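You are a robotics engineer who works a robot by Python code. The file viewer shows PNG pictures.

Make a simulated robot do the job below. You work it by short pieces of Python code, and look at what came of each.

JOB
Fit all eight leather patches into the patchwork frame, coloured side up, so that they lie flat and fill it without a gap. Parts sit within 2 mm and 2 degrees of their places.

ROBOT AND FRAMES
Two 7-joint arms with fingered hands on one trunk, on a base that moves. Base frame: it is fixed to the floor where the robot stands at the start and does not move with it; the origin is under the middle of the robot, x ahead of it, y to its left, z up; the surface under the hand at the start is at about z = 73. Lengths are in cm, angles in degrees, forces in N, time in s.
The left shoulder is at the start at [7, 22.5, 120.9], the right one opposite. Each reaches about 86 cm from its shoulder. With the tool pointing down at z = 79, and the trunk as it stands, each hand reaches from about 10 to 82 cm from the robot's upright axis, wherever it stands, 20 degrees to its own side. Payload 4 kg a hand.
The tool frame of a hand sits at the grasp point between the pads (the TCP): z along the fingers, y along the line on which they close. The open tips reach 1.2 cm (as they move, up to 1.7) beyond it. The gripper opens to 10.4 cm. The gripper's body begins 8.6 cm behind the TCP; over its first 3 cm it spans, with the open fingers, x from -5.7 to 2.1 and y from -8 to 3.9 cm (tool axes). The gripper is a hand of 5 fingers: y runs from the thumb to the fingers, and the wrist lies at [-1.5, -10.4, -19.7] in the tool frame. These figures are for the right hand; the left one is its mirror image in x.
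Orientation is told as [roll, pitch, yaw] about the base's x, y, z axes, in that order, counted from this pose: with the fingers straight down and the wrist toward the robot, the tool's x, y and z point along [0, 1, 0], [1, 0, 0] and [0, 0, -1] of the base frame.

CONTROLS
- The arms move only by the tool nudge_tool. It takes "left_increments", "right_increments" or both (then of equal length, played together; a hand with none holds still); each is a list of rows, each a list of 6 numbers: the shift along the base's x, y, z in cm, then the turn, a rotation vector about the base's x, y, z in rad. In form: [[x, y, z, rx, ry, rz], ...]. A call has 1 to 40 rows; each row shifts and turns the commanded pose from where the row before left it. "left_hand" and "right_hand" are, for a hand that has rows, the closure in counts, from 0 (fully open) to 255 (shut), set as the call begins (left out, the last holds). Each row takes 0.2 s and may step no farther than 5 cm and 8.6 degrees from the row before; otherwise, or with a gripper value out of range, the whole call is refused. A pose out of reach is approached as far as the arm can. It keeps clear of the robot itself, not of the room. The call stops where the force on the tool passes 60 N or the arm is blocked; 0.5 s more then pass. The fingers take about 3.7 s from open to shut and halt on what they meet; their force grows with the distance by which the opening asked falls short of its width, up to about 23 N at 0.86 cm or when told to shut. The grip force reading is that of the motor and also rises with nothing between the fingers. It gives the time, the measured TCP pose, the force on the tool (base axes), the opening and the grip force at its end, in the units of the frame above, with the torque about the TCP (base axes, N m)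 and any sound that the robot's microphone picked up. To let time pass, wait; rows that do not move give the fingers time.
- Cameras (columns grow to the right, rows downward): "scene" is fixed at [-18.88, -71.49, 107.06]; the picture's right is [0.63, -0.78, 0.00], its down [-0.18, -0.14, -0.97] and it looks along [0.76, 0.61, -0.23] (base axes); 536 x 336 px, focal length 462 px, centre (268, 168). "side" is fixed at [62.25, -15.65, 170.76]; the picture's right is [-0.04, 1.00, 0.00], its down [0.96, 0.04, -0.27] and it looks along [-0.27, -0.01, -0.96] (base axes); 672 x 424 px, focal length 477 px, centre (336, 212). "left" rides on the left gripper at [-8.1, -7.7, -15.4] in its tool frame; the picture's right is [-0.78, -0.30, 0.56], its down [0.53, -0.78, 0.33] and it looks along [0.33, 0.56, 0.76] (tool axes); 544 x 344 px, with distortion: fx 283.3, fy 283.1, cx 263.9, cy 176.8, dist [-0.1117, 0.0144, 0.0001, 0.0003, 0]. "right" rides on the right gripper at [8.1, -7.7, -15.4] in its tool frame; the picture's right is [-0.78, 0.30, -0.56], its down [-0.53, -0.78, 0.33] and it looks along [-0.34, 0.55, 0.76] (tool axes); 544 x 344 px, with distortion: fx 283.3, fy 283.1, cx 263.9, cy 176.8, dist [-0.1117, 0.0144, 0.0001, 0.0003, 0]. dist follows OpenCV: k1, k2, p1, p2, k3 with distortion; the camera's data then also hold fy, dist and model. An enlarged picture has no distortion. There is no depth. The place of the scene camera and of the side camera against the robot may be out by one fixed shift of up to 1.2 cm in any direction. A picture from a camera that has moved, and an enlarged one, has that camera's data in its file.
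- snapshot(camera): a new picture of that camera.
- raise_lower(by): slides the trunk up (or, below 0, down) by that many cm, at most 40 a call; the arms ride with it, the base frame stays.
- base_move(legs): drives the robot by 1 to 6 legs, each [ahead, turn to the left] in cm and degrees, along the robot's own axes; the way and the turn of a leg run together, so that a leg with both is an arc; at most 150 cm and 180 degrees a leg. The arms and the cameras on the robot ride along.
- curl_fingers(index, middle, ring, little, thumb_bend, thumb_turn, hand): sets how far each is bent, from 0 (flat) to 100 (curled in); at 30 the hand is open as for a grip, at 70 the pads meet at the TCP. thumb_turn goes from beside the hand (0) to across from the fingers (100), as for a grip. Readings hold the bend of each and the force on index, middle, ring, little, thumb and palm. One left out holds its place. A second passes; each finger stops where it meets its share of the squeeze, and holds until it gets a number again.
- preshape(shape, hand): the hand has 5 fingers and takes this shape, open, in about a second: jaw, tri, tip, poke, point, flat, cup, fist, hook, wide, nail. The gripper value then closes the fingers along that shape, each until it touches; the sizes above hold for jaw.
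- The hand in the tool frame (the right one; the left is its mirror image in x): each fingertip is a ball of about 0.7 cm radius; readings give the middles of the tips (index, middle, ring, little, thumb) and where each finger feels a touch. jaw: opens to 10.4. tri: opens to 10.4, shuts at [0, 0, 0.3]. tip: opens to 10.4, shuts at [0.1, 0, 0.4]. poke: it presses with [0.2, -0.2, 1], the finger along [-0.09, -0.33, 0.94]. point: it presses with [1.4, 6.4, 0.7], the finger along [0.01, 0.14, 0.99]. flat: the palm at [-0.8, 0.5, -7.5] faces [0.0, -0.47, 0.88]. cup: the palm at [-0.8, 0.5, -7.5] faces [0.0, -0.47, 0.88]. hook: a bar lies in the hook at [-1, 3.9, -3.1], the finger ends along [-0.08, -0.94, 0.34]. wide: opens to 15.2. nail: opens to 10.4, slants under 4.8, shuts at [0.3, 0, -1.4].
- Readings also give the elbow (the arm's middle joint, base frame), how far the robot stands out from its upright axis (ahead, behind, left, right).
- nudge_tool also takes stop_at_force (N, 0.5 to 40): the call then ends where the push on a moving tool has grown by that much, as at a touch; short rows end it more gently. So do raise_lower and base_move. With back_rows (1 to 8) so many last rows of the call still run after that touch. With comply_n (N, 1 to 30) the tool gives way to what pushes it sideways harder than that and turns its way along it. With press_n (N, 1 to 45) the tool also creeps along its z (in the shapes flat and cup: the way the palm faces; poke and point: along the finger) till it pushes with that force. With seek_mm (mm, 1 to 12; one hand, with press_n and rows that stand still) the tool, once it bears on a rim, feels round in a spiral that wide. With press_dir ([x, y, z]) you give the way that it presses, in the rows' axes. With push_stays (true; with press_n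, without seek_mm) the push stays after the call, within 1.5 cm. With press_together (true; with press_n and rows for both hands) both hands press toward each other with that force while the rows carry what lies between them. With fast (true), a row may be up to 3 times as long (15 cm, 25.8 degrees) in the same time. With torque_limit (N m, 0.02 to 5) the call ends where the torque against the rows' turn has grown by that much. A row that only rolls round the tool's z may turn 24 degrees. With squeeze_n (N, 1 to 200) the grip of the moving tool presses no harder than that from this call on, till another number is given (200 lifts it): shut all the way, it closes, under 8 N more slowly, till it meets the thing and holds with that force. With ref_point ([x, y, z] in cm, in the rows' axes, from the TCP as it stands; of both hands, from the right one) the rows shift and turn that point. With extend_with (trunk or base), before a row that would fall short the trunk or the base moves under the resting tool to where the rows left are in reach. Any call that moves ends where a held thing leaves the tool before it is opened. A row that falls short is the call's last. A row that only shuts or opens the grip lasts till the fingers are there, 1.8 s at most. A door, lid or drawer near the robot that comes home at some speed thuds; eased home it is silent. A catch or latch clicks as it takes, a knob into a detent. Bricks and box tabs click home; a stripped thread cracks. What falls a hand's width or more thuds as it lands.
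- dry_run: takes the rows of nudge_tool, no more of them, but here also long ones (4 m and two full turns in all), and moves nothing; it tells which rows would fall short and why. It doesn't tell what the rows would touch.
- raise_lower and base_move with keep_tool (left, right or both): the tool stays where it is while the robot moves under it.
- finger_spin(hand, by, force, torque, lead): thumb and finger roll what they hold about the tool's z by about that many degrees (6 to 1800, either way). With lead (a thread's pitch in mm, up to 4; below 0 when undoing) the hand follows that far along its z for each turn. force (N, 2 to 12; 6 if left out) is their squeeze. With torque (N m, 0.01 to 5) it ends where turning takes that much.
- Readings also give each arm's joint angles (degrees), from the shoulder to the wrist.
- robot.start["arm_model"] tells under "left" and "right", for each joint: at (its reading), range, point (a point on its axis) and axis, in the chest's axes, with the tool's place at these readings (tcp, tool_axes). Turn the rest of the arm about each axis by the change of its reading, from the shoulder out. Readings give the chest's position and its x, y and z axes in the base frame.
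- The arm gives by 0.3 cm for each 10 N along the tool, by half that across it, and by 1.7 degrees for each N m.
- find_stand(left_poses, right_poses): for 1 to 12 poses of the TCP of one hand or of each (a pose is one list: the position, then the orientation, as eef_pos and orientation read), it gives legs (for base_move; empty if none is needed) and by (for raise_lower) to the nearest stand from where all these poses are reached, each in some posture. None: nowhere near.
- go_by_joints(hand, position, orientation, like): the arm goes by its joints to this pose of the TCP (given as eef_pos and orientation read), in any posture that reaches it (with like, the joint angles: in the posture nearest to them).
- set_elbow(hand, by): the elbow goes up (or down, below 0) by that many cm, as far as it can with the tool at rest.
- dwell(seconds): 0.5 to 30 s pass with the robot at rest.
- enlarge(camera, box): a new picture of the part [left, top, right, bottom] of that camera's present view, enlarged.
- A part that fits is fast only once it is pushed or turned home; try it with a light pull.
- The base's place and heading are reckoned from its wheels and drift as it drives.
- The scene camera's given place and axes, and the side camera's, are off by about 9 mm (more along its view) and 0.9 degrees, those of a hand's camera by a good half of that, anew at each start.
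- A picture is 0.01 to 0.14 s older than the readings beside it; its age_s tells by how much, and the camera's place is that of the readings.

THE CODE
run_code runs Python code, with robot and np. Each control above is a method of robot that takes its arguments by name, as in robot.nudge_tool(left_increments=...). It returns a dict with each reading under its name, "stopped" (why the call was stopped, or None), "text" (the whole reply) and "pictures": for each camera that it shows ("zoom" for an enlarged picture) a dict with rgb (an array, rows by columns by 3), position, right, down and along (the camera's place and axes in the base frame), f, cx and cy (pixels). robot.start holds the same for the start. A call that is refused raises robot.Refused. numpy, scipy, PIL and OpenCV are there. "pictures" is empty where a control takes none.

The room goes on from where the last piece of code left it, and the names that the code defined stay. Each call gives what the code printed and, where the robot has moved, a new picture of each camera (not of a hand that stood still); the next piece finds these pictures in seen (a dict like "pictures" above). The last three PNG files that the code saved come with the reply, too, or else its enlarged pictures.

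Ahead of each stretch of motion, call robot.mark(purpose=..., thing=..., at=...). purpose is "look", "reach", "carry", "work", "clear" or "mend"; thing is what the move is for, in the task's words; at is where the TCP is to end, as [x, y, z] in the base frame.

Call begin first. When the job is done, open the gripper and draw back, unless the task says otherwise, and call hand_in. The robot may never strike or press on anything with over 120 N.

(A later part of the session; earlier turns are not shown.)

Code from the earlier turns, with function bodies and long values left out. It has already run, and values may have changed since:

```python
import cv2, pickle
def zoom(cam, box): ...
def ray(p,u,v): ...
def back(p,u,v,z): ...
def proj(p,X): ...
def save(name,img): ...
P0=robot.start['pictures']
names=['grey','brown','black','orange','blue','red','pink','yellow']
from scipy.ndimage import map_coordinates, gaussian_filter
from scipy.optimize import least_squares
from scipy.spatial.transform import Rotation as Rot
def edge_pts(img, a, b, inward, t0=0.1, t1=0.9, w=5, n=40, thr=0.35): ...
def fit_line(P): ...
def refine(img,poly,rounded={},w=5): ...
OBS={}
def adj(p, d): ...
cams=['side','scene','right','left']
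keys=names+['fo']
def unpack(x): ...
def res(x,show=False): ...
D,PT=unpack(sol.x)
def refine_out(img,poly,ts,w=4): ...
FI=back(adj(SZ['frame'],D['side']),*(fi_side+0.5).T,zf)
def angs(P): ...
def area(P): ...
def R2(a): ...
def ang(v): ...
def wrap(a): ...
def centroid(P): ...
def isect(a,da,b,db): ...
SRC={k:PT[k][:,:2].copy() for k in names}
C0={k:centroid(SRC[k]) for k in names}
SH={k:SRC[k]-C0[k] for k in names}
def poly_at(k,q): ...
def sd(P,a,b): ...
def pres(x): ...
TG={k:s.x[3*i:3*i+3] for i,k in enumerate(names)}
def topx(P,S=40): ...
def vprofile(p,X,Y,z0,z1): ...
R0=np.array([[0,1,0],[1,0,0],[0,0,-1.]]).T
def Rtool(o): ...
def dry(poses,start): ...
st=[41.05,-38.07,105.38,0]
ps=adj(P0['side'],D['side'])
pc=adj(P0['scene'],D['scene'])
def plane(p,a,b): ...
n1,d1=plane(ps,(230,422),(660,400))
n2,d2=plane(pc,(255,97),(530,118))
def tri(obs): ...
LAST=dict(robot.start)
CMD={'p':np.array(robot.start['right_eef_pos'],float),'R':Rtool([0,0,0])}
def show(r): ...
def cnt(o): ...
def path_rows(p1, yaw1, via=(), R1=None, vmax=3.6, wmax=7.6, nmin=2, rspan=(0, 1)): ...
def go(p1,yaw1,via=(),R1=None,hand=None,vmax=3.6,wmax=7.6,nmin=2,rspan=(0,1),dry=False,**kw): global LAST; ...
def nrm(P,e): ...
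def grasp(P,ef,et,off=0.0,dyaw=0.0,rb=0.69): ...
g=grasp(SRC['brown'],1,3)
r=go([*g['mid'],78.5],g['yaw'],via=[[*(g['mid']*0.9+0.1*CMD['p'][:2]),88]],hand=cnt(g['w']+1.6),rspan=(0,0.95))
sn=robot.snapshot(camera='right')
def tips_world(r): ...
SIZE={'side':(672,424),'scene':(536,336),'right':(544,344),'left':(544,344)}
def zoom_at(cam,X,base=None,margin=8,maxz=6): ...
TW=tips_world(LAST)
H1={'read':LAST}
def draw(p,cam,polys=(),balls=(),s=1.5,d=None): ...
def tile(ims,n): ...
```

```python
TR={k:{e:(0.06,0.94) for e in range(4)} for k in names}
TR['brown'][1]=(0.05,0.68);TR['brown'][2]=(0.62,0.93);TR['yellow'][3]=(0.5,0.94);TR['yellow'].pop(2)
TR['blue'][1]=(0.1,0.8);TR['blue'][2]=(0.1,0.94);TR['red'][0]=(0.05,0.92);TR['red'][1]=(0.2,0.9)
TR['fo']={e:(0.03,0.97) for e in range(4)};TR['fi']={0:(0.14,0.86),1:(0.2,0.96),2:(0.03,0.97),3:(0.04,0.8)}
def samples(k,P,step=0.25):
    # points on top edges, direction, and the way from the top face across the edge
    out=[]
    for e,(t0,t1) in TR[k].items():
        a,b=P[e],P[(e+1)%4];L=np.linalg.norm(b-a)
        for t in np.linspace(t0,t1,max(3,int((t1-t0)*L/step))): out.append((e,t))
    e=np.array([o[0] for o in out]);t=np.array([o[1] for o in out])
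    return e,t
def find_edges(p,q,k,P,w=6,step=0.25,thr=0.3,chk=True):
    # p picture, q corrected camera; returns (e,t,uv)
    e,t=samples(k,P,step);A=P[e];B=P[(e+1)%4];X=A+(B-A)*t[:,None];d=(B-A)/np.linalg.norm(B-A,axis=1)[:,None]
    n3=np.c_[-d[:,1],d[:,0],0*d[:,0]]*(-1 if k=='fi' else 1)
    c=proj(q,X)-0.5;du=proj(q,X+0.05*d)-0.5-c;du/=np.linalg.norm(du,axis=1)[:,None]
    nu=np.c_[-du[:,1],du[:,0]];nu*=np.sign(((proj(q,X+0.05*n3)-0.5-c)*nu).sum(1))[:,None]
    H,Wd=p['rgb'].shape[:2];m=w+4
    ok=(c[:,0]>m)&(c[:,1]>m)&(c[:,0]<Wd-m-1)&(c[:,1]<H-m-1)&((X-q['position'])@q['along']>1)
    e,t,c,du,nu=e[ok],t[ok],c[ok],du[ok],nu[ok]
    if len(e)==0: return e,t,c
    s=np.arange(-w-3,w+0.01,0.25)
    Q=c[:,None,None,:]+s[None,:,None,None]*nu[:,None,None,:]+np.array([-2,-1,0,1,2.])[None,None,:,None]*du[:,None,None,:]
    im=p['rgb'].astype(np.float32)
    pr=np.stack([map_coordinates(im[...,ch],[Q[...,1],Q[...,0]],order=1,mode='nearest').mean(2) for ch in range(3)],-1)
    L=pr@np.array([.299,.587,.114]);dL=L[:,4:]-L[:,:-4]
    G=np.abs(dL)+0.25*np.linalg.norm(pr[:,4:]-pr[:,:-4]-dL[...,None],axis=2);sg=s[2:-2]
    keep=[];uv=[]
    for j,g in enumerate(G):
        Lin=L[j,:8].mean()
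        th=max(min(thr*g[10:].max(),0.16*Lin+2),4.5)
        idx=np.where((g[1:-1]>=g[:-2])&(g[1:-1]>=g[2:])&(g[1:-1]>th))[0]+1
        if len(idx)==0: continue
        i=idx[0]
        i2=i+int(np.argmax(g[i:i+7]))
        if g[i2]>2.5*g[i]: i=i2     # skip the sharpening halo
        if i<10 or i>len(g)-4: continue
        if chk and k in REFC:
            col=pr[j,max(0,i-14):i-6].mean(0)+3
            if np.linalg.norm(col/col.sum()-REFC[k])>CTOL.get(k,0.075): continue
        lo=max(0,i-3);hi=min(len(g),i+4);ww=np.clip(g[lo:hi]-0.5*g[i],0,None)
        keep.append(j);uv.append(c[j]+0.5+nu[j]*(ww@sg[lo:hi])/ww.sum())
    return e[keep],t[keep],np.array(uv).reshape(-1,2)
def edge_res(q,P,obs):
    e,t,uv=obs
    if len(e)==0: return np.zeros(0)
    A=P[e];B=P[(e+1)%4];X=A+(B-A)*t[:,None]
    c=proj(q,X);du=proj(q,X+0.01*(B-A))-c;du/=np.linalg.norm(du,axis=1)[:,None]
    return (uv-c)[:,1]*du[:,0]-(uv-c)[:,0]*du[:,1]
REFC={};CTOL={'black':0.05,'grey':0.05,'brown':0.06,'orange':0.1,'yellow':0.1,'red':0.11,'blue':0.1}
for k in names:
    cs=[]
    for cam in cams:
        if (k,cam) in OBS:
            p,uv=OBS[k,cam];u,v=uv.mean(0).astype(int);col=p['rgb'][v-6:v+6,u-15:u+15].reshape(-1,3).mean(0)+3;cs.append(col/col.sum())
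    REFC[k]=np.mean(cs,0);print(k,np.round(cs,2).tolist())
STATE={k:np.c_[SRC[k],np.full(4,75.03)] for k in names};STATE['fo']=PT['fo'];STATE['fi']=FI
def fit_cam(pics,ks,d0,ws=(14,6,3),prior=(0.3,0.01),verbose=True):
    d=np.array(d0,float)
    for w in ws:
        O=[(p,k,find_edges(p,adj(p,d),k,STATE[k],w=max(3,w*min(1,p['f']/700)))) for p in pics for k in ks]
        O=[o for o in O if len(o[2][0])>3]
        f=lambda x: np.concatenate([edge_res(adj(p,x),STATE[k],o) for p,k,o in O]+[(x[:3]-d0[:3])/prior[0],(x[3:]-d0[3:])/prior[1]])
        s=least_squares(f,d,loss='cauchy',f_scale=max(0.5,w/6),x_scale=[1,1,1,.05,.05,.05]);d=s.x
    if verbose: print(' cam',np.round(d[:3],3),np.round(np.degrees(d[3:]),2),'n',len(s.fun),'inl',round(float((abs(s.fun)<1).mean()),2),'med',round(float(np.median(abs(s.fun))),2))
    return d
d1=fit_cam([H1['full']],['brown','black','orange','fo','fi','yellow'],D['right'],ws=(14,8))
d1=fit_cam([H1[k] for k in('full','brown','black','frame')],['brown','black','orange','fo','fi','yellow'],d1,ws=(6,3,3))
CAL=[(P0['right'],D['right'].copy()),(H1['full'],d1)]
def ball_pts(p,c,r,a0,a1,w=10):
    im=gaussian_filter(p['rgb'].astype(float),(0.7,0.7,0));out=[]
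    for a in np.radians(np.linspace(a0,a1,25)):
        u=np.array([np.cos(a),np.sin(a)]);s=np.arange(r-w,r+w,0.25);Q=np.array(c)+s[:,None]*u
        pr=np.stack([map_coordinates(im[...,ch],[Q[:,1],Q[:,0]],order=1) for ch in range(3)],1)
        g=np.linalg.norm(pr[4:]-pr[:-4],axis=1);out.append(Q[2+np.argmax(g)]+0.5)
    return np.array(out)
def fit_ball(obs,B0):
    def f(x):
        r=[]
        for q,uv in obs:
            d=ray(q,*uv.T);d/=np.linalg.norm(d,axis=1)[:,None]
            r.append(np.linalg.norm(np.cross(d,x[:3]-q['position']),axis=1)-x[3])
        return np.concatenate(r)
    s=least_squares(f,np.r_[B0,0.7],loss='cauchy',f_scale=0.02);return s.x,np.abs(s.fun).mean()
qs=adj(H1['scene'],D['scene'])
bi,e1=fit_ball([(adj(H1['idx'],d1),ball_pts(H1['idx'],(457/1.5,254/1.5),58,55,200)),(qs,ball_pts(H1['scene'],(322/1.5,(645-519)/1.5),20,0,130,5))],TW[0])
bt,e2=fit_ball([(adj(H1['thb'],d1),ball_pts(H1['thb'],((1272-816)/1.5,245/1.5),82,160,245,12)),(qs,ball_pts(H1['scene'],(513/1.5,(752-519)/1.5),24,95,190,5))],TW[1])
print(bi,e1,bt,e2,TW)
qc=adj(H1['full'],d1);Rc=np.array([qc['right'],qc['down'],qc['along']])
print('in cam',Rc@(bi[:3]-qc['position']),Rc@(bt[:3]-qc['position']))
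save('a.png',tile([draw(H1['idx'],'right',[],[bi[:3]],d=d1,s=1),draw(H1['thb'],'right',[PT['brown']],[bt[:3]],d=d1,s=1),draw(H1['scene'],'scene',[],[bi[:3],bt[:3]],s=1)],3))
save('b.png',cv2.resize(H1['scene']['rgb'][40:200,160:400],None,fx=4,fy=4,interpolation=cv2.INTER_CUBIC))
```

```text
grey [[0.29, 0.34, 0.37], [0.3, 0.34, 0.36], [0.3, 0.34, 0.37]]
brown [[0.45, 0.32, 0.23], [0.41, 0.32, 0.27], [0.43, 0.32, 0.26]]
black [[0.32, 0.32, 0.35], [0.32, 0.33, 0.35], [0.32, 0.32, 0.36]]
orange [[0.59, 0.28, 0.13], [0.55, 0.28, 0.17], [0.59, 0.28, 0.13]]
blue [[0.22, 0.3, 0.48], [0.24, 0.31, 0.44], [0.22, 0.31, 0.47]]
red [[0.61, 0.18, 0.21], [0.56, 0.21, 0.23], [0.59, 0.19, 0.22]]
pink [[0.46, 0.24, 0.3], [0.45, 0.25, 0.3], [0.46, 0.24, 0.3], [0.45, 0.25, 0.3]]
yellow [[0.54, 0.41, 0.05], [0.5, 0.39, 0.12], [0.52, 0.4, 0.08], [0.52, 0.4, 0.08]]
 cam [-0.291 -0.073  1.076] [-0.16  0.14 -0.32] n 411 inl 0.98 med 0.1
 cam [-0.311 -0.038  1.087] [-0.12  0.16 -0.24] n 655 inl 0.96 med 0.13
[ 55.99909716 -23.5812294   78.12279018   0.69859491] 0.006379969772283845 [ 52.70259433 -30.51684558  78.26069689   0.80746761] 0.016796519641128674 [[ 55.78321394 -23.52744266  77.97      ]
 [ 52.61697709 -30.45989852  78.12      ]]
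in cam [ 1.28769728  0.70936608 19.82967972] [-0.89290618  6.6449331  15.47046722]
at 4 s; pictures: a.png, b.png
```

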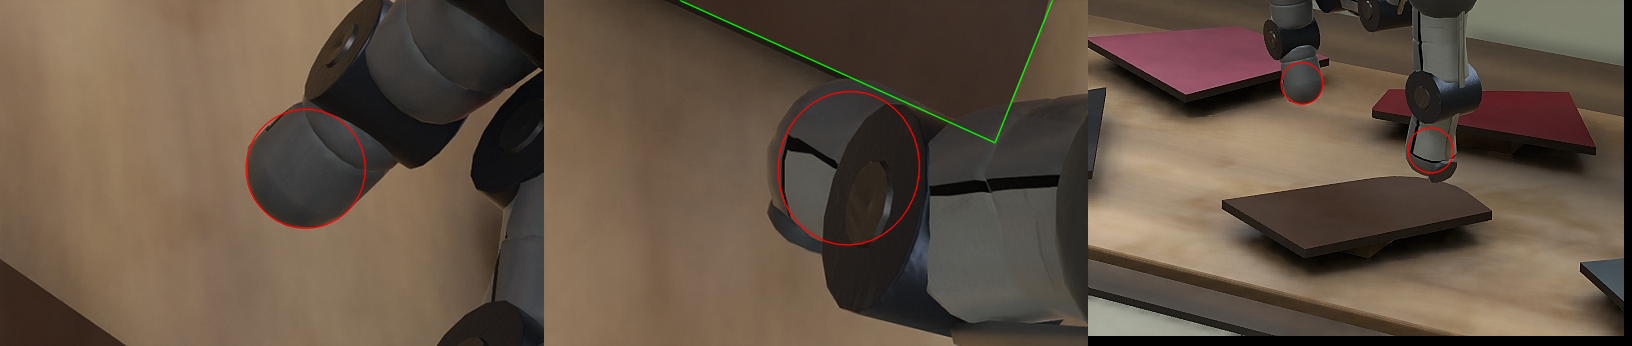

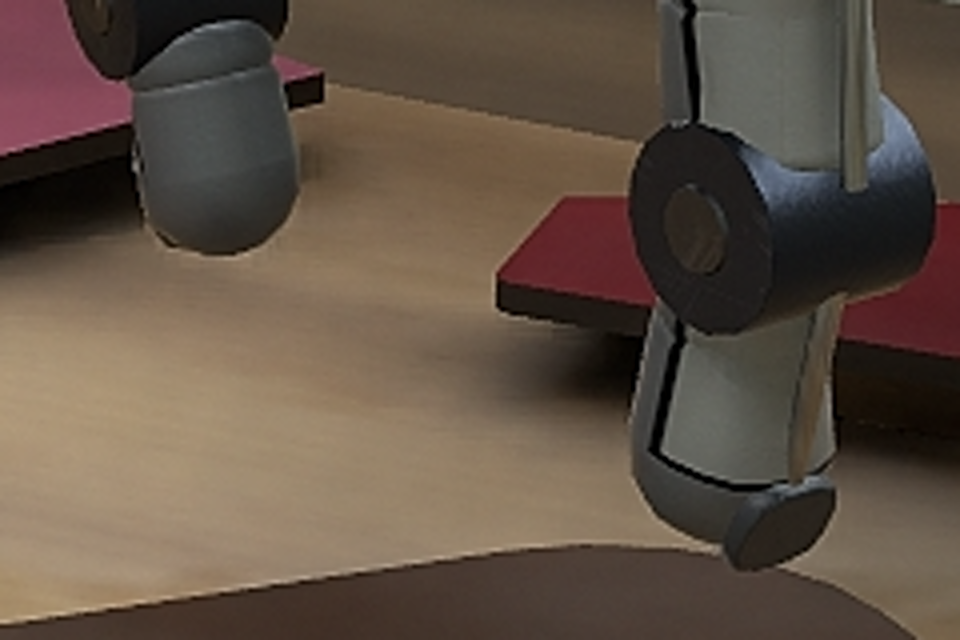

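```python
r=go(CMD['p']+[0.0,0.0,-3.08],CMD['yaw'],vmax=1.5)
def look_hand(ks,extra=(),ws=(8,4,3),d0=None):
    base=robot.snapshot(camera='right')['pictures']['right']
    pics=[zoom('right',[0,0,544,344]),zoom('right',[0,0,290,183]),zoom('right',[0,161,290,344])]+[zoom('right',b) for b in extra]
    d=fit_cam(pics,ks,CAL[-1][1] if d0 is None else d0,ws=ws);CAL.append((pics[0],d))
    return base,pics,d
base,pics,d=look_hand(['brown','black','orange','fo','fi'])
TW=tips_world(LAST);print(TW)
OFF=np.array([0.15,-0.055,0.145])
zi=zoom_at('right',np.r_[TW,STATE['brown']],base);zs=zoom_at('scene',np.r_[TW,STATE['brown']])
save('a.png',tile([draw(zi,'right',[STATE['brown']],TW+OFF,d=d),draw(zs,'scene',[],TW+OFF)],2))
```

```text
{'t': 4.9, 'stopped': None, 'eef_pos': [54.39, -27.03, 75.49], 'orientation': [0.1, 0.0, 64.2], 'ft_force': [-0.1, -0.1, -0.2], 'opening': 5.96, 'grasp_force': 0.0, 'finger forces': [0.0, 0.0, 0.0, 0.0, 0.0, 0.0], 'joint angles': [32.5, 43.6, -41.4, 74.9, 84.4, -59.2, -58.6]} tips [0.12, 3.66, 0.44] [-0.02, -3.96, 0.29] chest [0.02, 0.04, 120.91]
 rows 5 meas-cmd [-0.05  0.07  0.07] [ 0.04  0.09 -0.09]
 cam [-0.288 -0.269  1.076] [-0.07  0.11 -0.27] n 584 inl 0.96 med 0.09
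[[ 55.87421634 -23.68227141  75.05021011]
 [ 52.6840355  -30.60374665  75.19996554]]
at 5 s; pictures: scene, right, side, a.png
```

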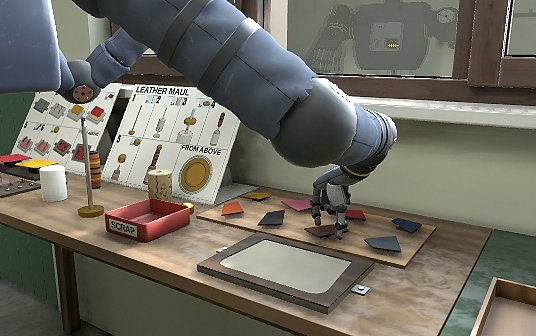

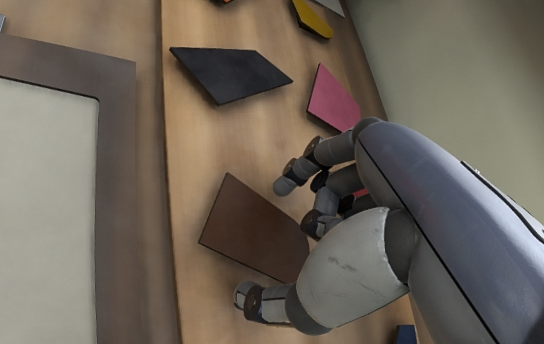

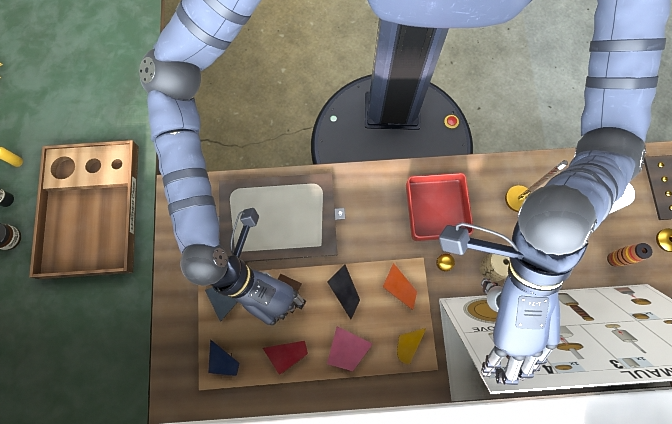

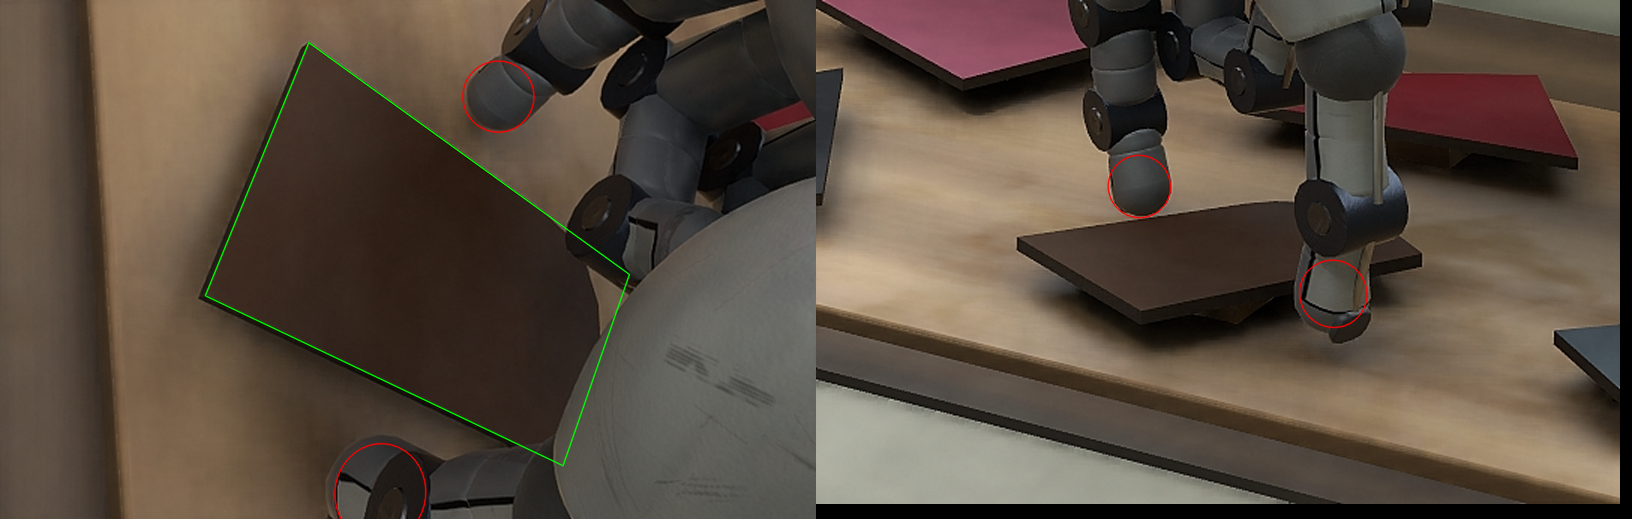

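```python
def camT(q):
    T=np.eye(4);T[:3,:3]=np.array([q['right'],q['down'],q['along']]).T;T[:3,3]=q['position'];return T
def mkT(p,R): T=np.eye(4);T[:3,:3]=R;T[:3,3]=p;return T
inv=np.linalg.inv
LOG=[dict(cmd=mkT(robot.start['right_eef_pos'],Rtool([0,0,0])),read=robot.start,cam=camT(adj(*CAL[0])),rep=camT(adj(CAL[0][0],np.zeros(6)))),
     dict(cmd=mkT(CMD['p']+[0,0,3.08],CMD['R']),read=H1['read'],cam=camT(adj(*CAL[1])),rep=camT(adj(CAL[1][0],np.zeros(6)))),
     dict(cmd=mkT(CMD['p'],CMD['R']),read=LAST,cam=camT(adj(*CAL[2])),rep=camT(adj(CAL[2][0],np.zeros(6))))]
def readT(r): return mkT(r['right_eef_pos'],Rtool(r['right_orientation']))
for l in LOG:
    print('vis in cmd',np.round((inv(l['cmd'])@l['cam'])[:3,3],3),'vis in read',np.round((inv(readT(l['read']))@l['cam'])[:3,3],3),'rep in read',np.round((inv(readT(l['read']))@l['rep'])[:3,3],3),'rep in cmd',np.round((inv(l['cmd'])@l['rep'])[:3,3],3), np.round(Rot.from_matrix((inv(l['cmd'])@l['cam'])[:3,:3]).as_rotvec(degrees=True),2))
dT=LOG[2]['cam']@inv(LOG[1]['cam'])
print(dT@np.r_[bi[:3],1],dT@np.r_[bt[:3],1],bi,bt,Rot.from_matrix(dT[:3,:3]).as_rotvec(degrees=True))
```

```text
vis in cmd [  7.895  -6.977 -14.421] vis in read [  7.908  -7.016 -14.395] rep in read [  8.123  -7.651 -15.293] rep in cmd [  8.11  -7.61 -15.32] [-38.71  38.31 143.55]
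vis in cmd [  8.129  -7.006 -14.232] vis in read [  7.934  -7.132 -14.322] rep in read [  8.033  -7.674 -15.31 ] rep in cmd [  8.227  -7.549 -15.22 ] [-38.66  38.41 143.48]
vis in cmd [  8.001  -7.059 -14.39 ] vis in read [  7.944  -7.112 -14.307] rep in read [  7.936  -7.833 -15.196] rep in cmd [  7.993  -7.78  -15.28 ] [-38.72  38.36 143.53]
[ 56.10352224 -23.70543146  75.20174334   1.        ] [ 52.79929505 -30.63731404  75.34248245   1.        ] [ 55.99909716 -23.5812294   78.12279018   0.69859491] [ 52.70259433 -30.51684558  78.26069689   0.80746761] [-0.03391861 -0.02208812 -0.063385  ]
at 5 s; pictures: none, as the robot has not moved
```

```python
def rows_call(rows,**kw):
    global LAST
    r=robot.nudge_tool(right_increments=[list(map(float,x)) for x in rows],**kw)
    for x in rows:
        CMD['p']=CMD['p']+np.array(x[:3],float);CMD['R']=Rot.from_rotvec(x[3:]).as_matrix()@CMD['R'];CMD['yaw']+=np.degrees(x[5])
    LAST=r;show(r)
    print(' meas-cmd',np.round(np.array(r['right_eef_pos'])-CMD['p'],2),np.round(Rot.from_matrix(Rtool(r['right_orientation'])@CMD['R'].T).as_rotvec(degrees=True),2))
    return r
Z6=[0]*6
r=rows_call([[0,0,-0.1,0,0,0],Z6,Z6,Z6,Z6],right_hand=255,squeeze_n=4)
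print(r['text'])
TW=tips_world(LAST);print(TW+OFF)
zi=zoom_at('right',np.r_[TW,STATE['brown']]);zs=zoom_at('scene',np.r_[TW,STATE['brown']])
save('a.png',tile([draw(zi,'right'),draw(zs,'scene',[STATE['brown']],TW+OFF)],2))
```

```text
{'t': 6.4, 'stopped': None, 'eef_pos': [54.51, -27.0, 75.33], 'orientation': [0.1, 0.1, 64.2], 'ft_force': [-0.5, 0.4, -0.1], 'opening': 4.19, 'grasp_force': 4.4, 'finger forces': [3.1, 0.0, 0.1, 0.0, 2.9, 0.1], 'joint angles': [32.5, 43.5, -41.4, 74.7, 84.3, -59.1, -58.7]} tips [0.05, 2.65, 0.44] [-0.02, -2.89, 0.25] chest [0.02, 0.05, 120.91]
 meas-cmd [0.07 0.1  0.01] [-0.05  0.13 -0.09]
t: 6.4
left_eef_pos: [60.13, 5.25, 102.22]
left_orientation: [-0.1, -0.1, 0.1]
left_ft_force: [-0.1, -0.6, -0.6]
left_mean force: [0.06, -0.05, -0.02]
left_ft_torque: [0.0, -0.05, -0.01]
left_opening: 10.38
left_grasp_force: 0.1
left_shape: jaw
left_bend: [30.0, 30.0, 30.0, 30.0, 30.0, 97.0]
left_finger forces: [0.1, 0.0, 0.0, 0.0, 0.0, 0.0]
left_fingertips: [[-0.61, 5.74, 0.22], [1.05, 5.92, 0.32], [2.84, 5.95, -0.03], [4.26, 5.76, -1.91], [-0.01, -5.91, 0.2]]
left_joint angles: [52.3, 5.9, -35.5, 96.7, 14.1, -105.6, 37.4]
left_elbow: [34.29, 25.04, 101.98]
right_eef_pos: [54.51, -27.0, 75.33]
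right_orientation: [0.1, 0.1, 64.2]
right_ft_force: [-0.5, 0.4, -0.1]
right_mean force: [0.0, -0.02, 0.01]
right_ft_torque: [0.01, 0.0, 0.01]
right_opening: 4.19
right_grasp_force: 4.4
right_shape: tip
right_bend: [55.0, 95.0, 97.0, 98.0, 53.0, 100.0]
right_finger forces: [3.1, 0.0, 0.1, 0.0, 2.9, 0.1]
right_fingertips: [[0.05, 2.65, 0.44], [-0.88, -0.45, -4.94], [-2.53, -0.71, -5.86], [-3.58, -0.84, -6.58], [-0.02, -2.89, 0.25]]
right_touch: [[-0.02, 2.11, 0.4], -, -, -, [-0.04, -2.23, 0.5]]
right_joint angles: [32.5, 43.5, -41.4, 74.7, 84.3, -59.1, -58.7]
right_elbow: [21.71, -44.32, 100.87]
right joints allow a turn about the tool's z of: [240.0, -120.0]
trunk travel left (down, up): [-70.4, 23.6]
robot x, y, heading: [0.09, -0.27, 0.3]
stands out: [67.8, 27.0, 31.4, 52.0]
chest position: [0.02, 0.05, 120.91]
chest axes: [[1.0, 0.0, -0.0002], [0.0, 1.0, 0.0001], [0.0002, -0.0001, 1.0]]
[[ 55.76731923 -24.64775439  75.03046349]
 [ 53.41960762 -29.66582488  75.23000985]]
at 6 s; pictures: scene, right, side, a.png
```

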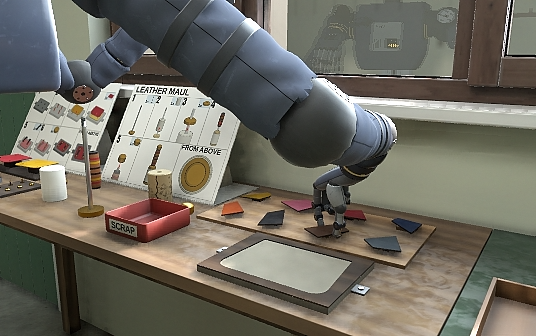

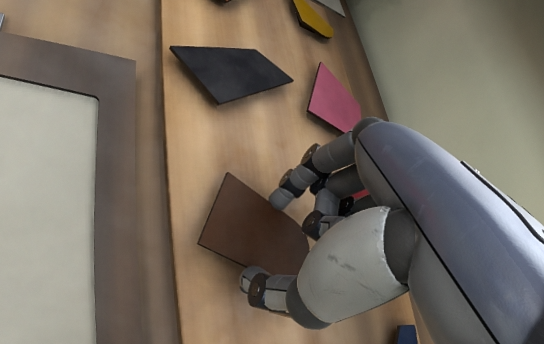

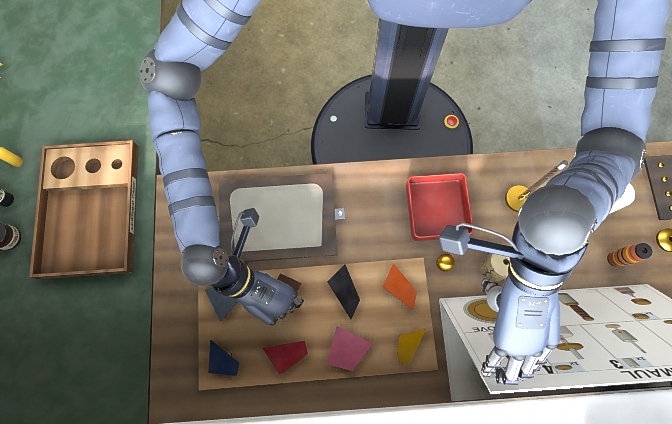

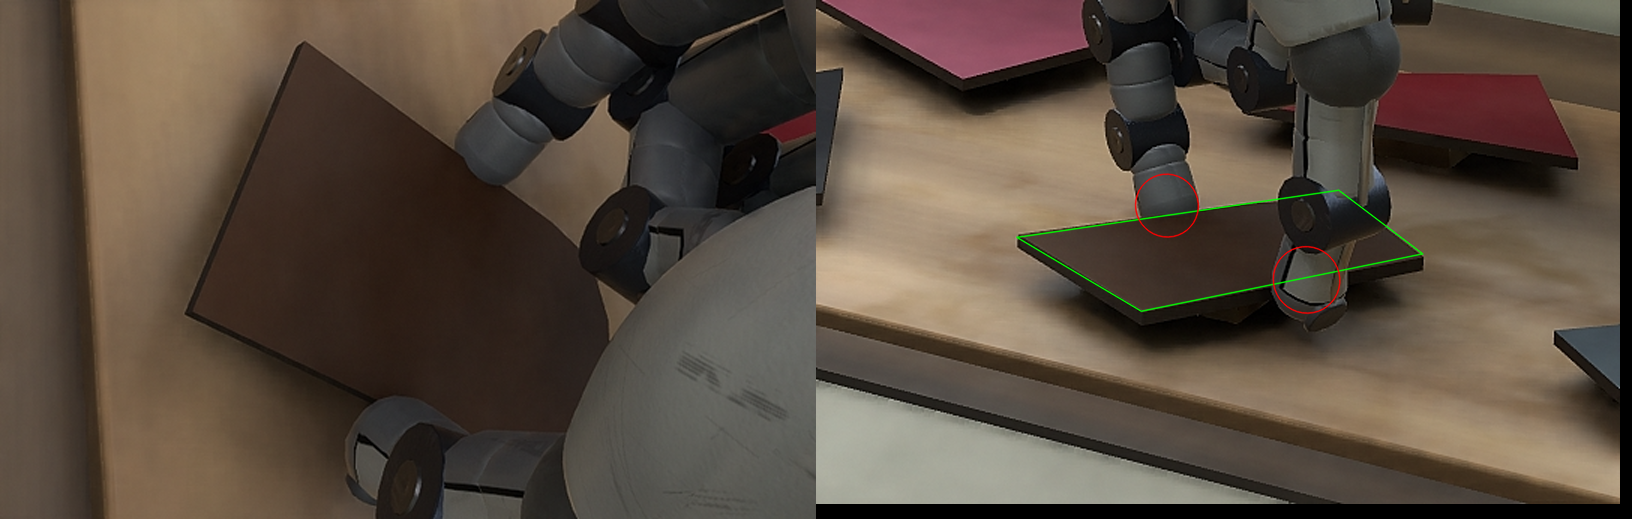

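```python
XHE=inv(readT(LOG[2]['read']))@mkT(-OFF,np.eye(3))@LOG[2]['cam']
def setT(p,T):
    q=dict(p);q['position']=T[:3,3].copy();q['right'],q['down'],q['along']=T[:3,:3].T.copy();return q
def predcam(r=None): return mkT(OFF,np.eye(3))@readT(r or LAST)@XHE
Z=np.zeros(6)
def hand_zoom(X,Tc,margin=8):
    base=setT(P0['right'],Tc);uv=proj(base,np.atleast_2d(X));Wd,H=544,344
    lo=np.maximum(uv.min(0)-margin,0);hi=np.minimum(uv.max(0)+margin,[Wd,H]);c=(lo+hi)/2
    w=min(Wd,max(hi[0]-lo[0],(hi[1]-lo[1])*Wd/H,Wd/6));h=w*H/Wd;c=np.clip(c,[w/2,h/2],[Wd-w/2,H-h/2])
    return setT(zoom('right',[round(c[0]-w/2),round(c[1]-h/2),round(c[0]+w/2),round(c[1]+h/2)]),Tc)
def look(ks,ws=(8,4,3),prior=(0.05,0.003)):
    T0=predcam()
    pics=[setT(zoom('right',b),T0) for b in([0,0,544,344],[0,0,290,183],[0,161,290,344],[200,0,490,183])]
    d=fit_cam(pics,ks,np.zeros(6),ws=ws,prior=prior);Tc=camT(adj(pics[0],d))
    LOG.append(dict(cmd=mkT(CMD['p'],CMD['R']),read=LAST,cam=Tc))
    Tt=Tc@inv(XHE);print(' tool(vision)-read',np.round(Tt[:3,3]-LAST['right_eef_pos'],3))
    return Tc,[setT(p,Tc) for p in pics]
def polyT(k,T): return np.c_[SH[k],np.zeros(4)]@T[:3,:3].T+T[:3,3]
def poseT(q,z): return mkT([q[0],q[1],z],Rot.from_euler('z',q[2],degrees=True).as_matrix())
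def fit_patch(k,pics,T0,ws=(14,7,3,3),flat=False,verbose=True):
    T=T0.copy()
    def mk(x,T):
        if flat: x=np.array([x[0],x[1],0,0,0,x[2]])
        return mkT(T[:3,3]+x[:3],Rot.from_rotvec(x[3:]).as_matrix()@T[:3,:3])
    for w in ws:
        O=[(p,find_edges(p,p,k,polyT(k,T),w=w*p.get('wsc',1) if w>3 else w,step=0.12)) for p in pics]
        f=lambda x:np.concatenate([edge_res(p,polyT(k,mk(x,T)),o) for p,o in O]+[x*(np.array([1,1,5]) if flat else np.array([1,1,1,10,10,5]))])
        s=least_squares(f,np.zeros(3 if flat else 6),loss='cauchy',f_scale=max(0.4,w/7));T=mk(s.x,T)
    if verbose:
        inf=[]
        for p,o in O:
            rr=edge_res(p,polyT(k,T),o);inf.append([int(((o[0]==e)&(abs(rr)<1)).sum()) for e in range(4)]+[len(rr)])
        print(' ',k,'inliers',inf,'med',round(float(np.median(abs(s.fun))),2))
    return T
def desc(T):
    n=T[:3,2];return 'pos %s yaw %.2f tilt(nx,ny) %s'%(np.round(T[:3,3],3),ang(T[:2,0]),np.round(np.degrees(n[:2]),2))
def fixed_pics(P):
    out=[]
    for c in('scene','side'):
        p=adj(zoom_at(c,P),D[c]);p['wsc']=0.6;out.append(p)
    return out
def measure(k,T0,Tc,flat=False,fn='a.png',ws=(14,7,3,3),extra=()):
    P=polyT(k,T0);pics=([hand_zoom(P,Tc,14)] if Tc is not None else [])+fixed_pics(P)
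    T=fit_patch(k,pics,T0,flat=flat,ws=ws);print('  ',desc(T))
    if fn: save(fn,tile([draw(p,None,[polyT(k,T)]+list(extra),d=Z,s=346/p['rgb'].shape[0]) for p in pics],3))
    return T,pics
ZP=75.03;ZFL=74.135;ZT=ZFL+0.30
Tc,pics=look(['black','orange','fo','fi','yellow'])
Tp,pp=measure('brown',poseT([*C0['brown'],0],ZP),Tc);print(C0['brown'])
INH=inv(Tc@inv(XHE))@Tp;print('in hand',desc(INH))
def tool_for(Tp_target,INH): return mkT(-OFF,np.eye(3))@Tp_target@inv(INH)
def yaw_of(R,near): return near+wrap(ang(R[:2,1])-near)
Tt=tool_for(poseT(TG['brown'],ZT+1.6),INH);print(Tt)
via=[CMD['p']+[0,0,5],Tt[:3,3]+[0,0,3]]
print(go(Tt[:3,3],yaw_of(Tt[:3,:3],-77),via=via,R1=Tt[:3,:3],rspan=(0.05,0.98),dry=True))
```

```text
cam [-0.057  0.003 -0.103] [0.04 0.06 0.  ] n 635 inl 0.95 med 0.09
 tool(vision)-read [ 0.062 -0.081  0.203]
  brown inliers [[35, 33, 0, 23, 94], [34, 37, 10, 37, 123], [35, 12, 0, 8, 55]] med 0.06
   pos [ 54.367 -27.117  75.054] yaw 0.03 tilt(nx,ny) [ 0.11 -1.07]
[ 54.42379833 -27.05020397]
in hand pos [ 0.168 -0.122  0.48 ] yaw 154.17 tilt(nx,ny) [-0.51 -0.96]
[[ 9.72418561e-01  2.32909274e-01 -1.24664499e-02  3.58462806e+01]
 [ 2.33075789e-01 -9.72355331e-01  1.41699530e-02 -3.70291145e+01]
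 [-8.82150557e-03 -1.66847529e-02 -9.99821884e-01  7.63691068e+01]
 [ 0.00000000e+00  0.00000000e+00  0.00000000e+00  1.00000000e+00]]
(22, 'every row is in reach')
at 6 s; pictures: scene, side, a.png
```

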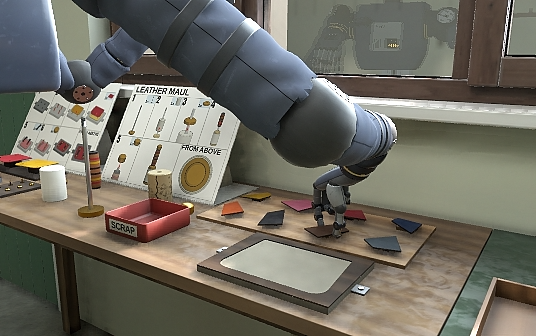

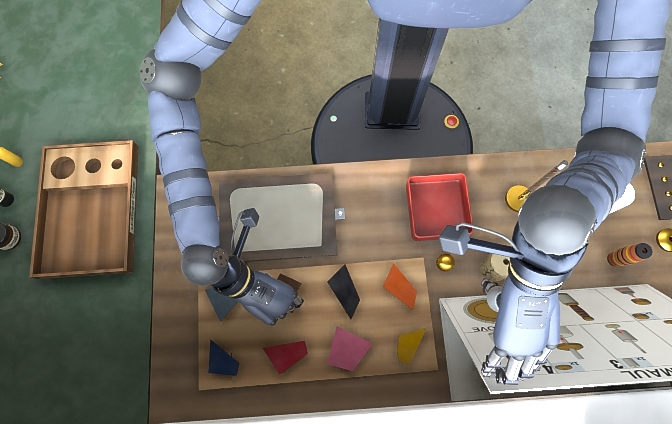

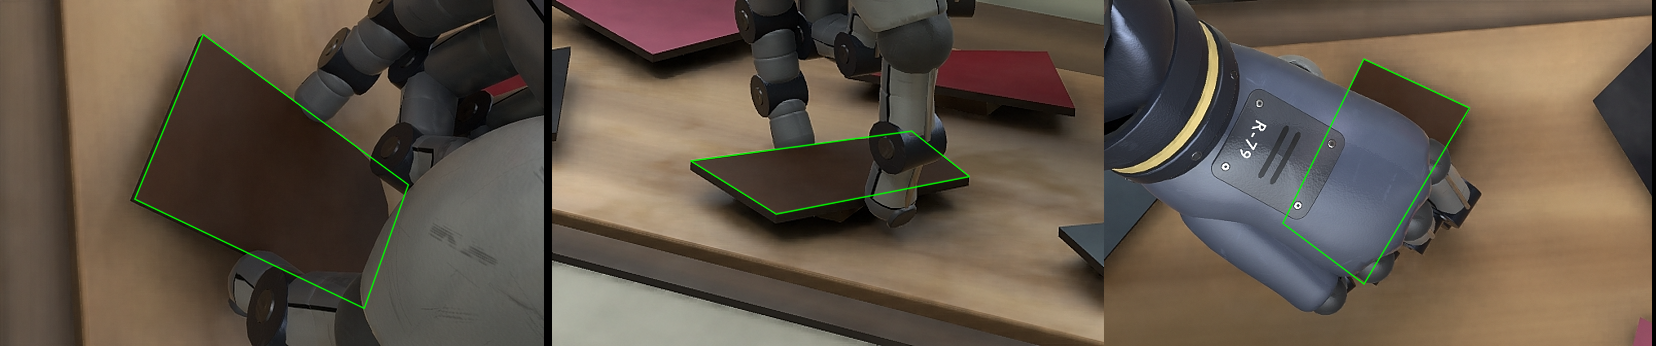

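```python
def place_cmd(k,Tp,q,z,near):
    # command (position, yaw) that takes the held patch from pose Tp to planar pose q at top height z
    dy=wrap(q[2]-ang(Tp[:2,0]));y=near+wrap(CMD['yaw']+dy-near)
    tcp=CMD['p']+OFF
    rel=R2(dy)@(tcp[:2]-Tp[:2,3])
    return np.r_[q[:2]+rel,tcp[2]-Tp[2,3]+z]-OFF,y
p1,y1=place_cmd('brown',Tp,TG['brown'],ZT+1.7,-77);print(p1,y1)
robot.mark(purpose='carry',thing='brown leather patch',at=[float(p1[0]),float(p1[1]),float(p1[2]-1.0)])
r=go(p1,y1,via=[CMD['p']+[0,0,5],p1+[0,0,3]],rspan=(0.05,0.98))
Tc,pics=look(['fo','fi','grey'],ws=(20,10,4,3),prior=(0.3,0.01))
Tp,pp=measure('brown',Tc@inv(XHE)@INH,Tc,extra=[FI]);print(TG['brown'])
print('in hand',desc(inv(Tc@inv(XHE))@Tp))
```

```text
[ 35.78204187 -36.97662919  76.40129251] -76.43846967823967
{'t': 7.4, 'stopped': 'stopped in row 4 (right hand): the held thing left the tool; the commanded pose is now the measured one', 'eef_pos': [52.27, -28.23, 77.64], 'orientation': [-0.1, 0.1, 48.9], 'ft_force': [-0.3, -0.2, 0.1], 'opening': 2.8, 'grasp_force': 0.0, 'finger forces': [0.0, 0.1, 0.0, 0.1, 0.0, 0.1], 'joint angles': [26.5, 51.9, -40.8, 89.3, 75.9, -50.3, -33.7]} tips [-0.03, 1.99, 0.41] [-0.05, -2.24, 0.33] chest [0.04, 0.11, 120.97]
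 rows 21 meas-cmd [16.49  8.75  1.24] [-9.0000e-02  1.5000e-01  1.2534e+02]
 cam [ 0.117 -0.093 -0.026] [-0.07 -0.16  0.09] n 358 inl 0.99 med 0.16
 tool(vision)-read [ 0.187 -0.011  0.225]
  brown inliers [[22, 1, 1, 1, 29], [0, 0, 0, 11, 15], [1, 0, 0, 0, 2]] med 0.06
   pos [ 52.253 -28.132  77.195] yaw -2.22 tilt(nx,ny) [ 6.52 -4.84]
[  36.12495267  -36.92010807 -140.69482621]
in hand pos [ 0.224 -0.05   0.671] yaw 141.05 tilt(nx,ny) [-8.04  0.44]
at 8 s; pictures: scene, right, side, a.png
```

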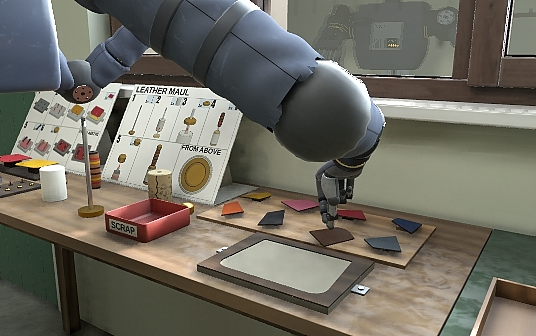

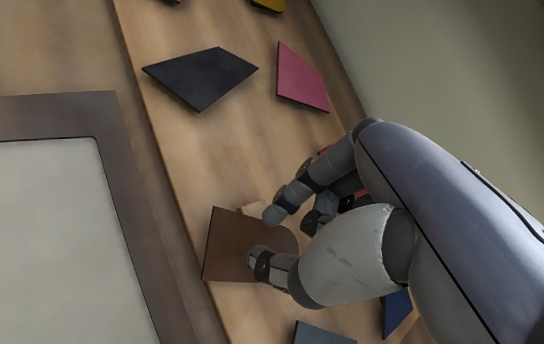

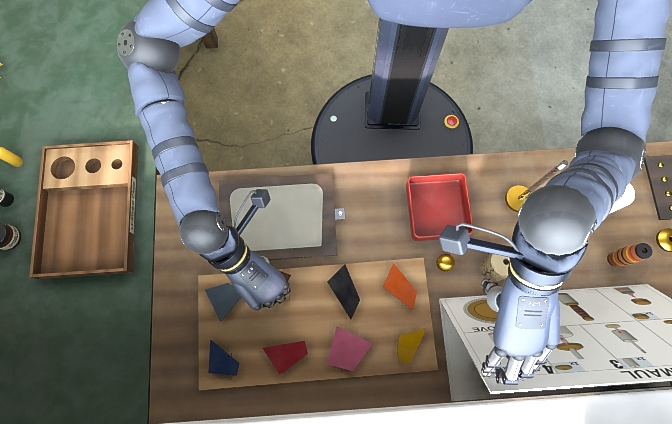

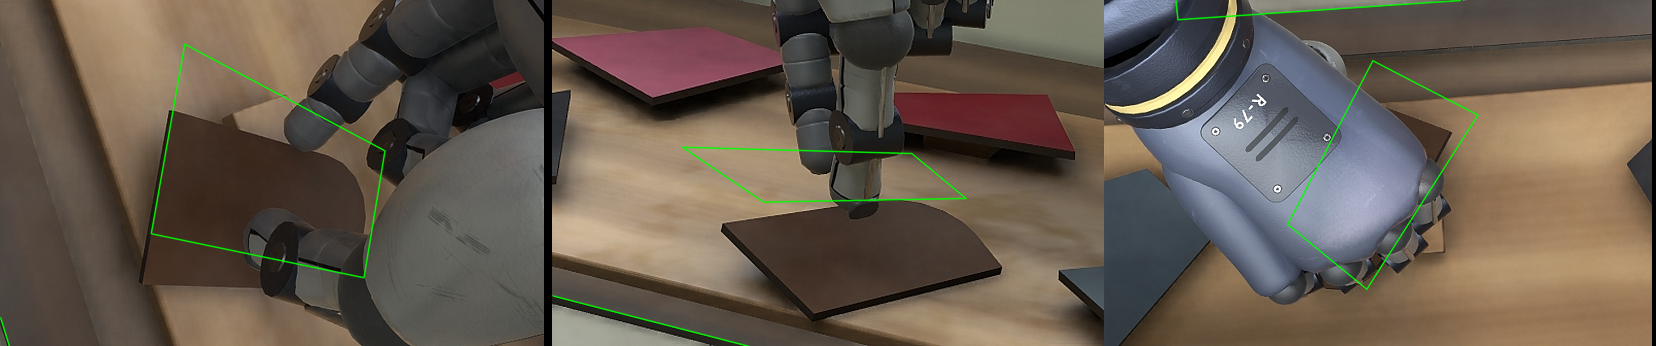

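```python
def sync():
    CMD.update(p=np.array(LAST['right_eef_pos'],float),R=Rtool(LAST['right_orientation']),yaw=LAST['right_orientation'][2])
sync()
sc=346/336
man=[(pp[0],0,(145,285)),(pp[0],1,(174,111)),(pp[1],0,((814-552)/sc,314/sc)),(pp[1],1,((723-552)/sc,222/sc)),(pp[1],3,((1001-552)/sc,266/sc)),(pp[2],1,((1451-1104)*424/346,131*424/346))]
def Tx(x): return mkT(x[:3],Rot.from_rotvec(x[3:]).as_matrix())
s=least_squares(lambda x:np.concatenate([proj(p,polyT('brown',Tx(x))[i])-uv for p,i,uv in man]),[53.5,-28.5,74.9,0,0,0]);print(s.x,np.round(s.fun,1))
Tp,pq=measure('brown',Tx(s.x),Tc,fn=None)
print(np.round(polyT('brown',Tp),2))
save('a.png',tile([draw(pq[0],None,[polyT('brown',Tp)],d=Z),draw(pq[2],None,[polyT('brown',Tp)],d=Z,s=1.2)],2))
print('block corners',back(pp[0],222,119,74.73),back(pp[0],283,95,74.73),back(pp[2],(1443-1104)*424/346,250*424/346,74.73))
```

```text
[ 5.31236717e+01 -2.90915413e+01  7.48150772e+01  2.63986575e-01
 -1.01183373e-01  6.55891683e-02] [-0.8 -0.8 -0.2 -0.4  1.2 -0.4 -0.6  0.1  0.3  0.1 -0.9  0.1]
  brown inliers [[35, 26, 0, 42, 104], [35, 33, 10, 53, 131], [18, 0, 0, 0, 26]] med 0.13
   pos [ 53.104 -29.115  74.791] yaw 2.18 tilt(nx,ny) [ -5.23 -14.36]
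[[ 48.83 -29.89  74.18]
 [ 50.41 -25.49  75.48]
 [ 57.78 -28.98  75.27]
 [ 55.72 -32.41  74.18]]
block corners [ 52.36192826 -25.9422722   74.73      ] [ 54.96606109 -25.57041518  74.73      ] [ 55.12569347 -25.61529984  74.73      ]
at 8 s; pictures: a.png
```

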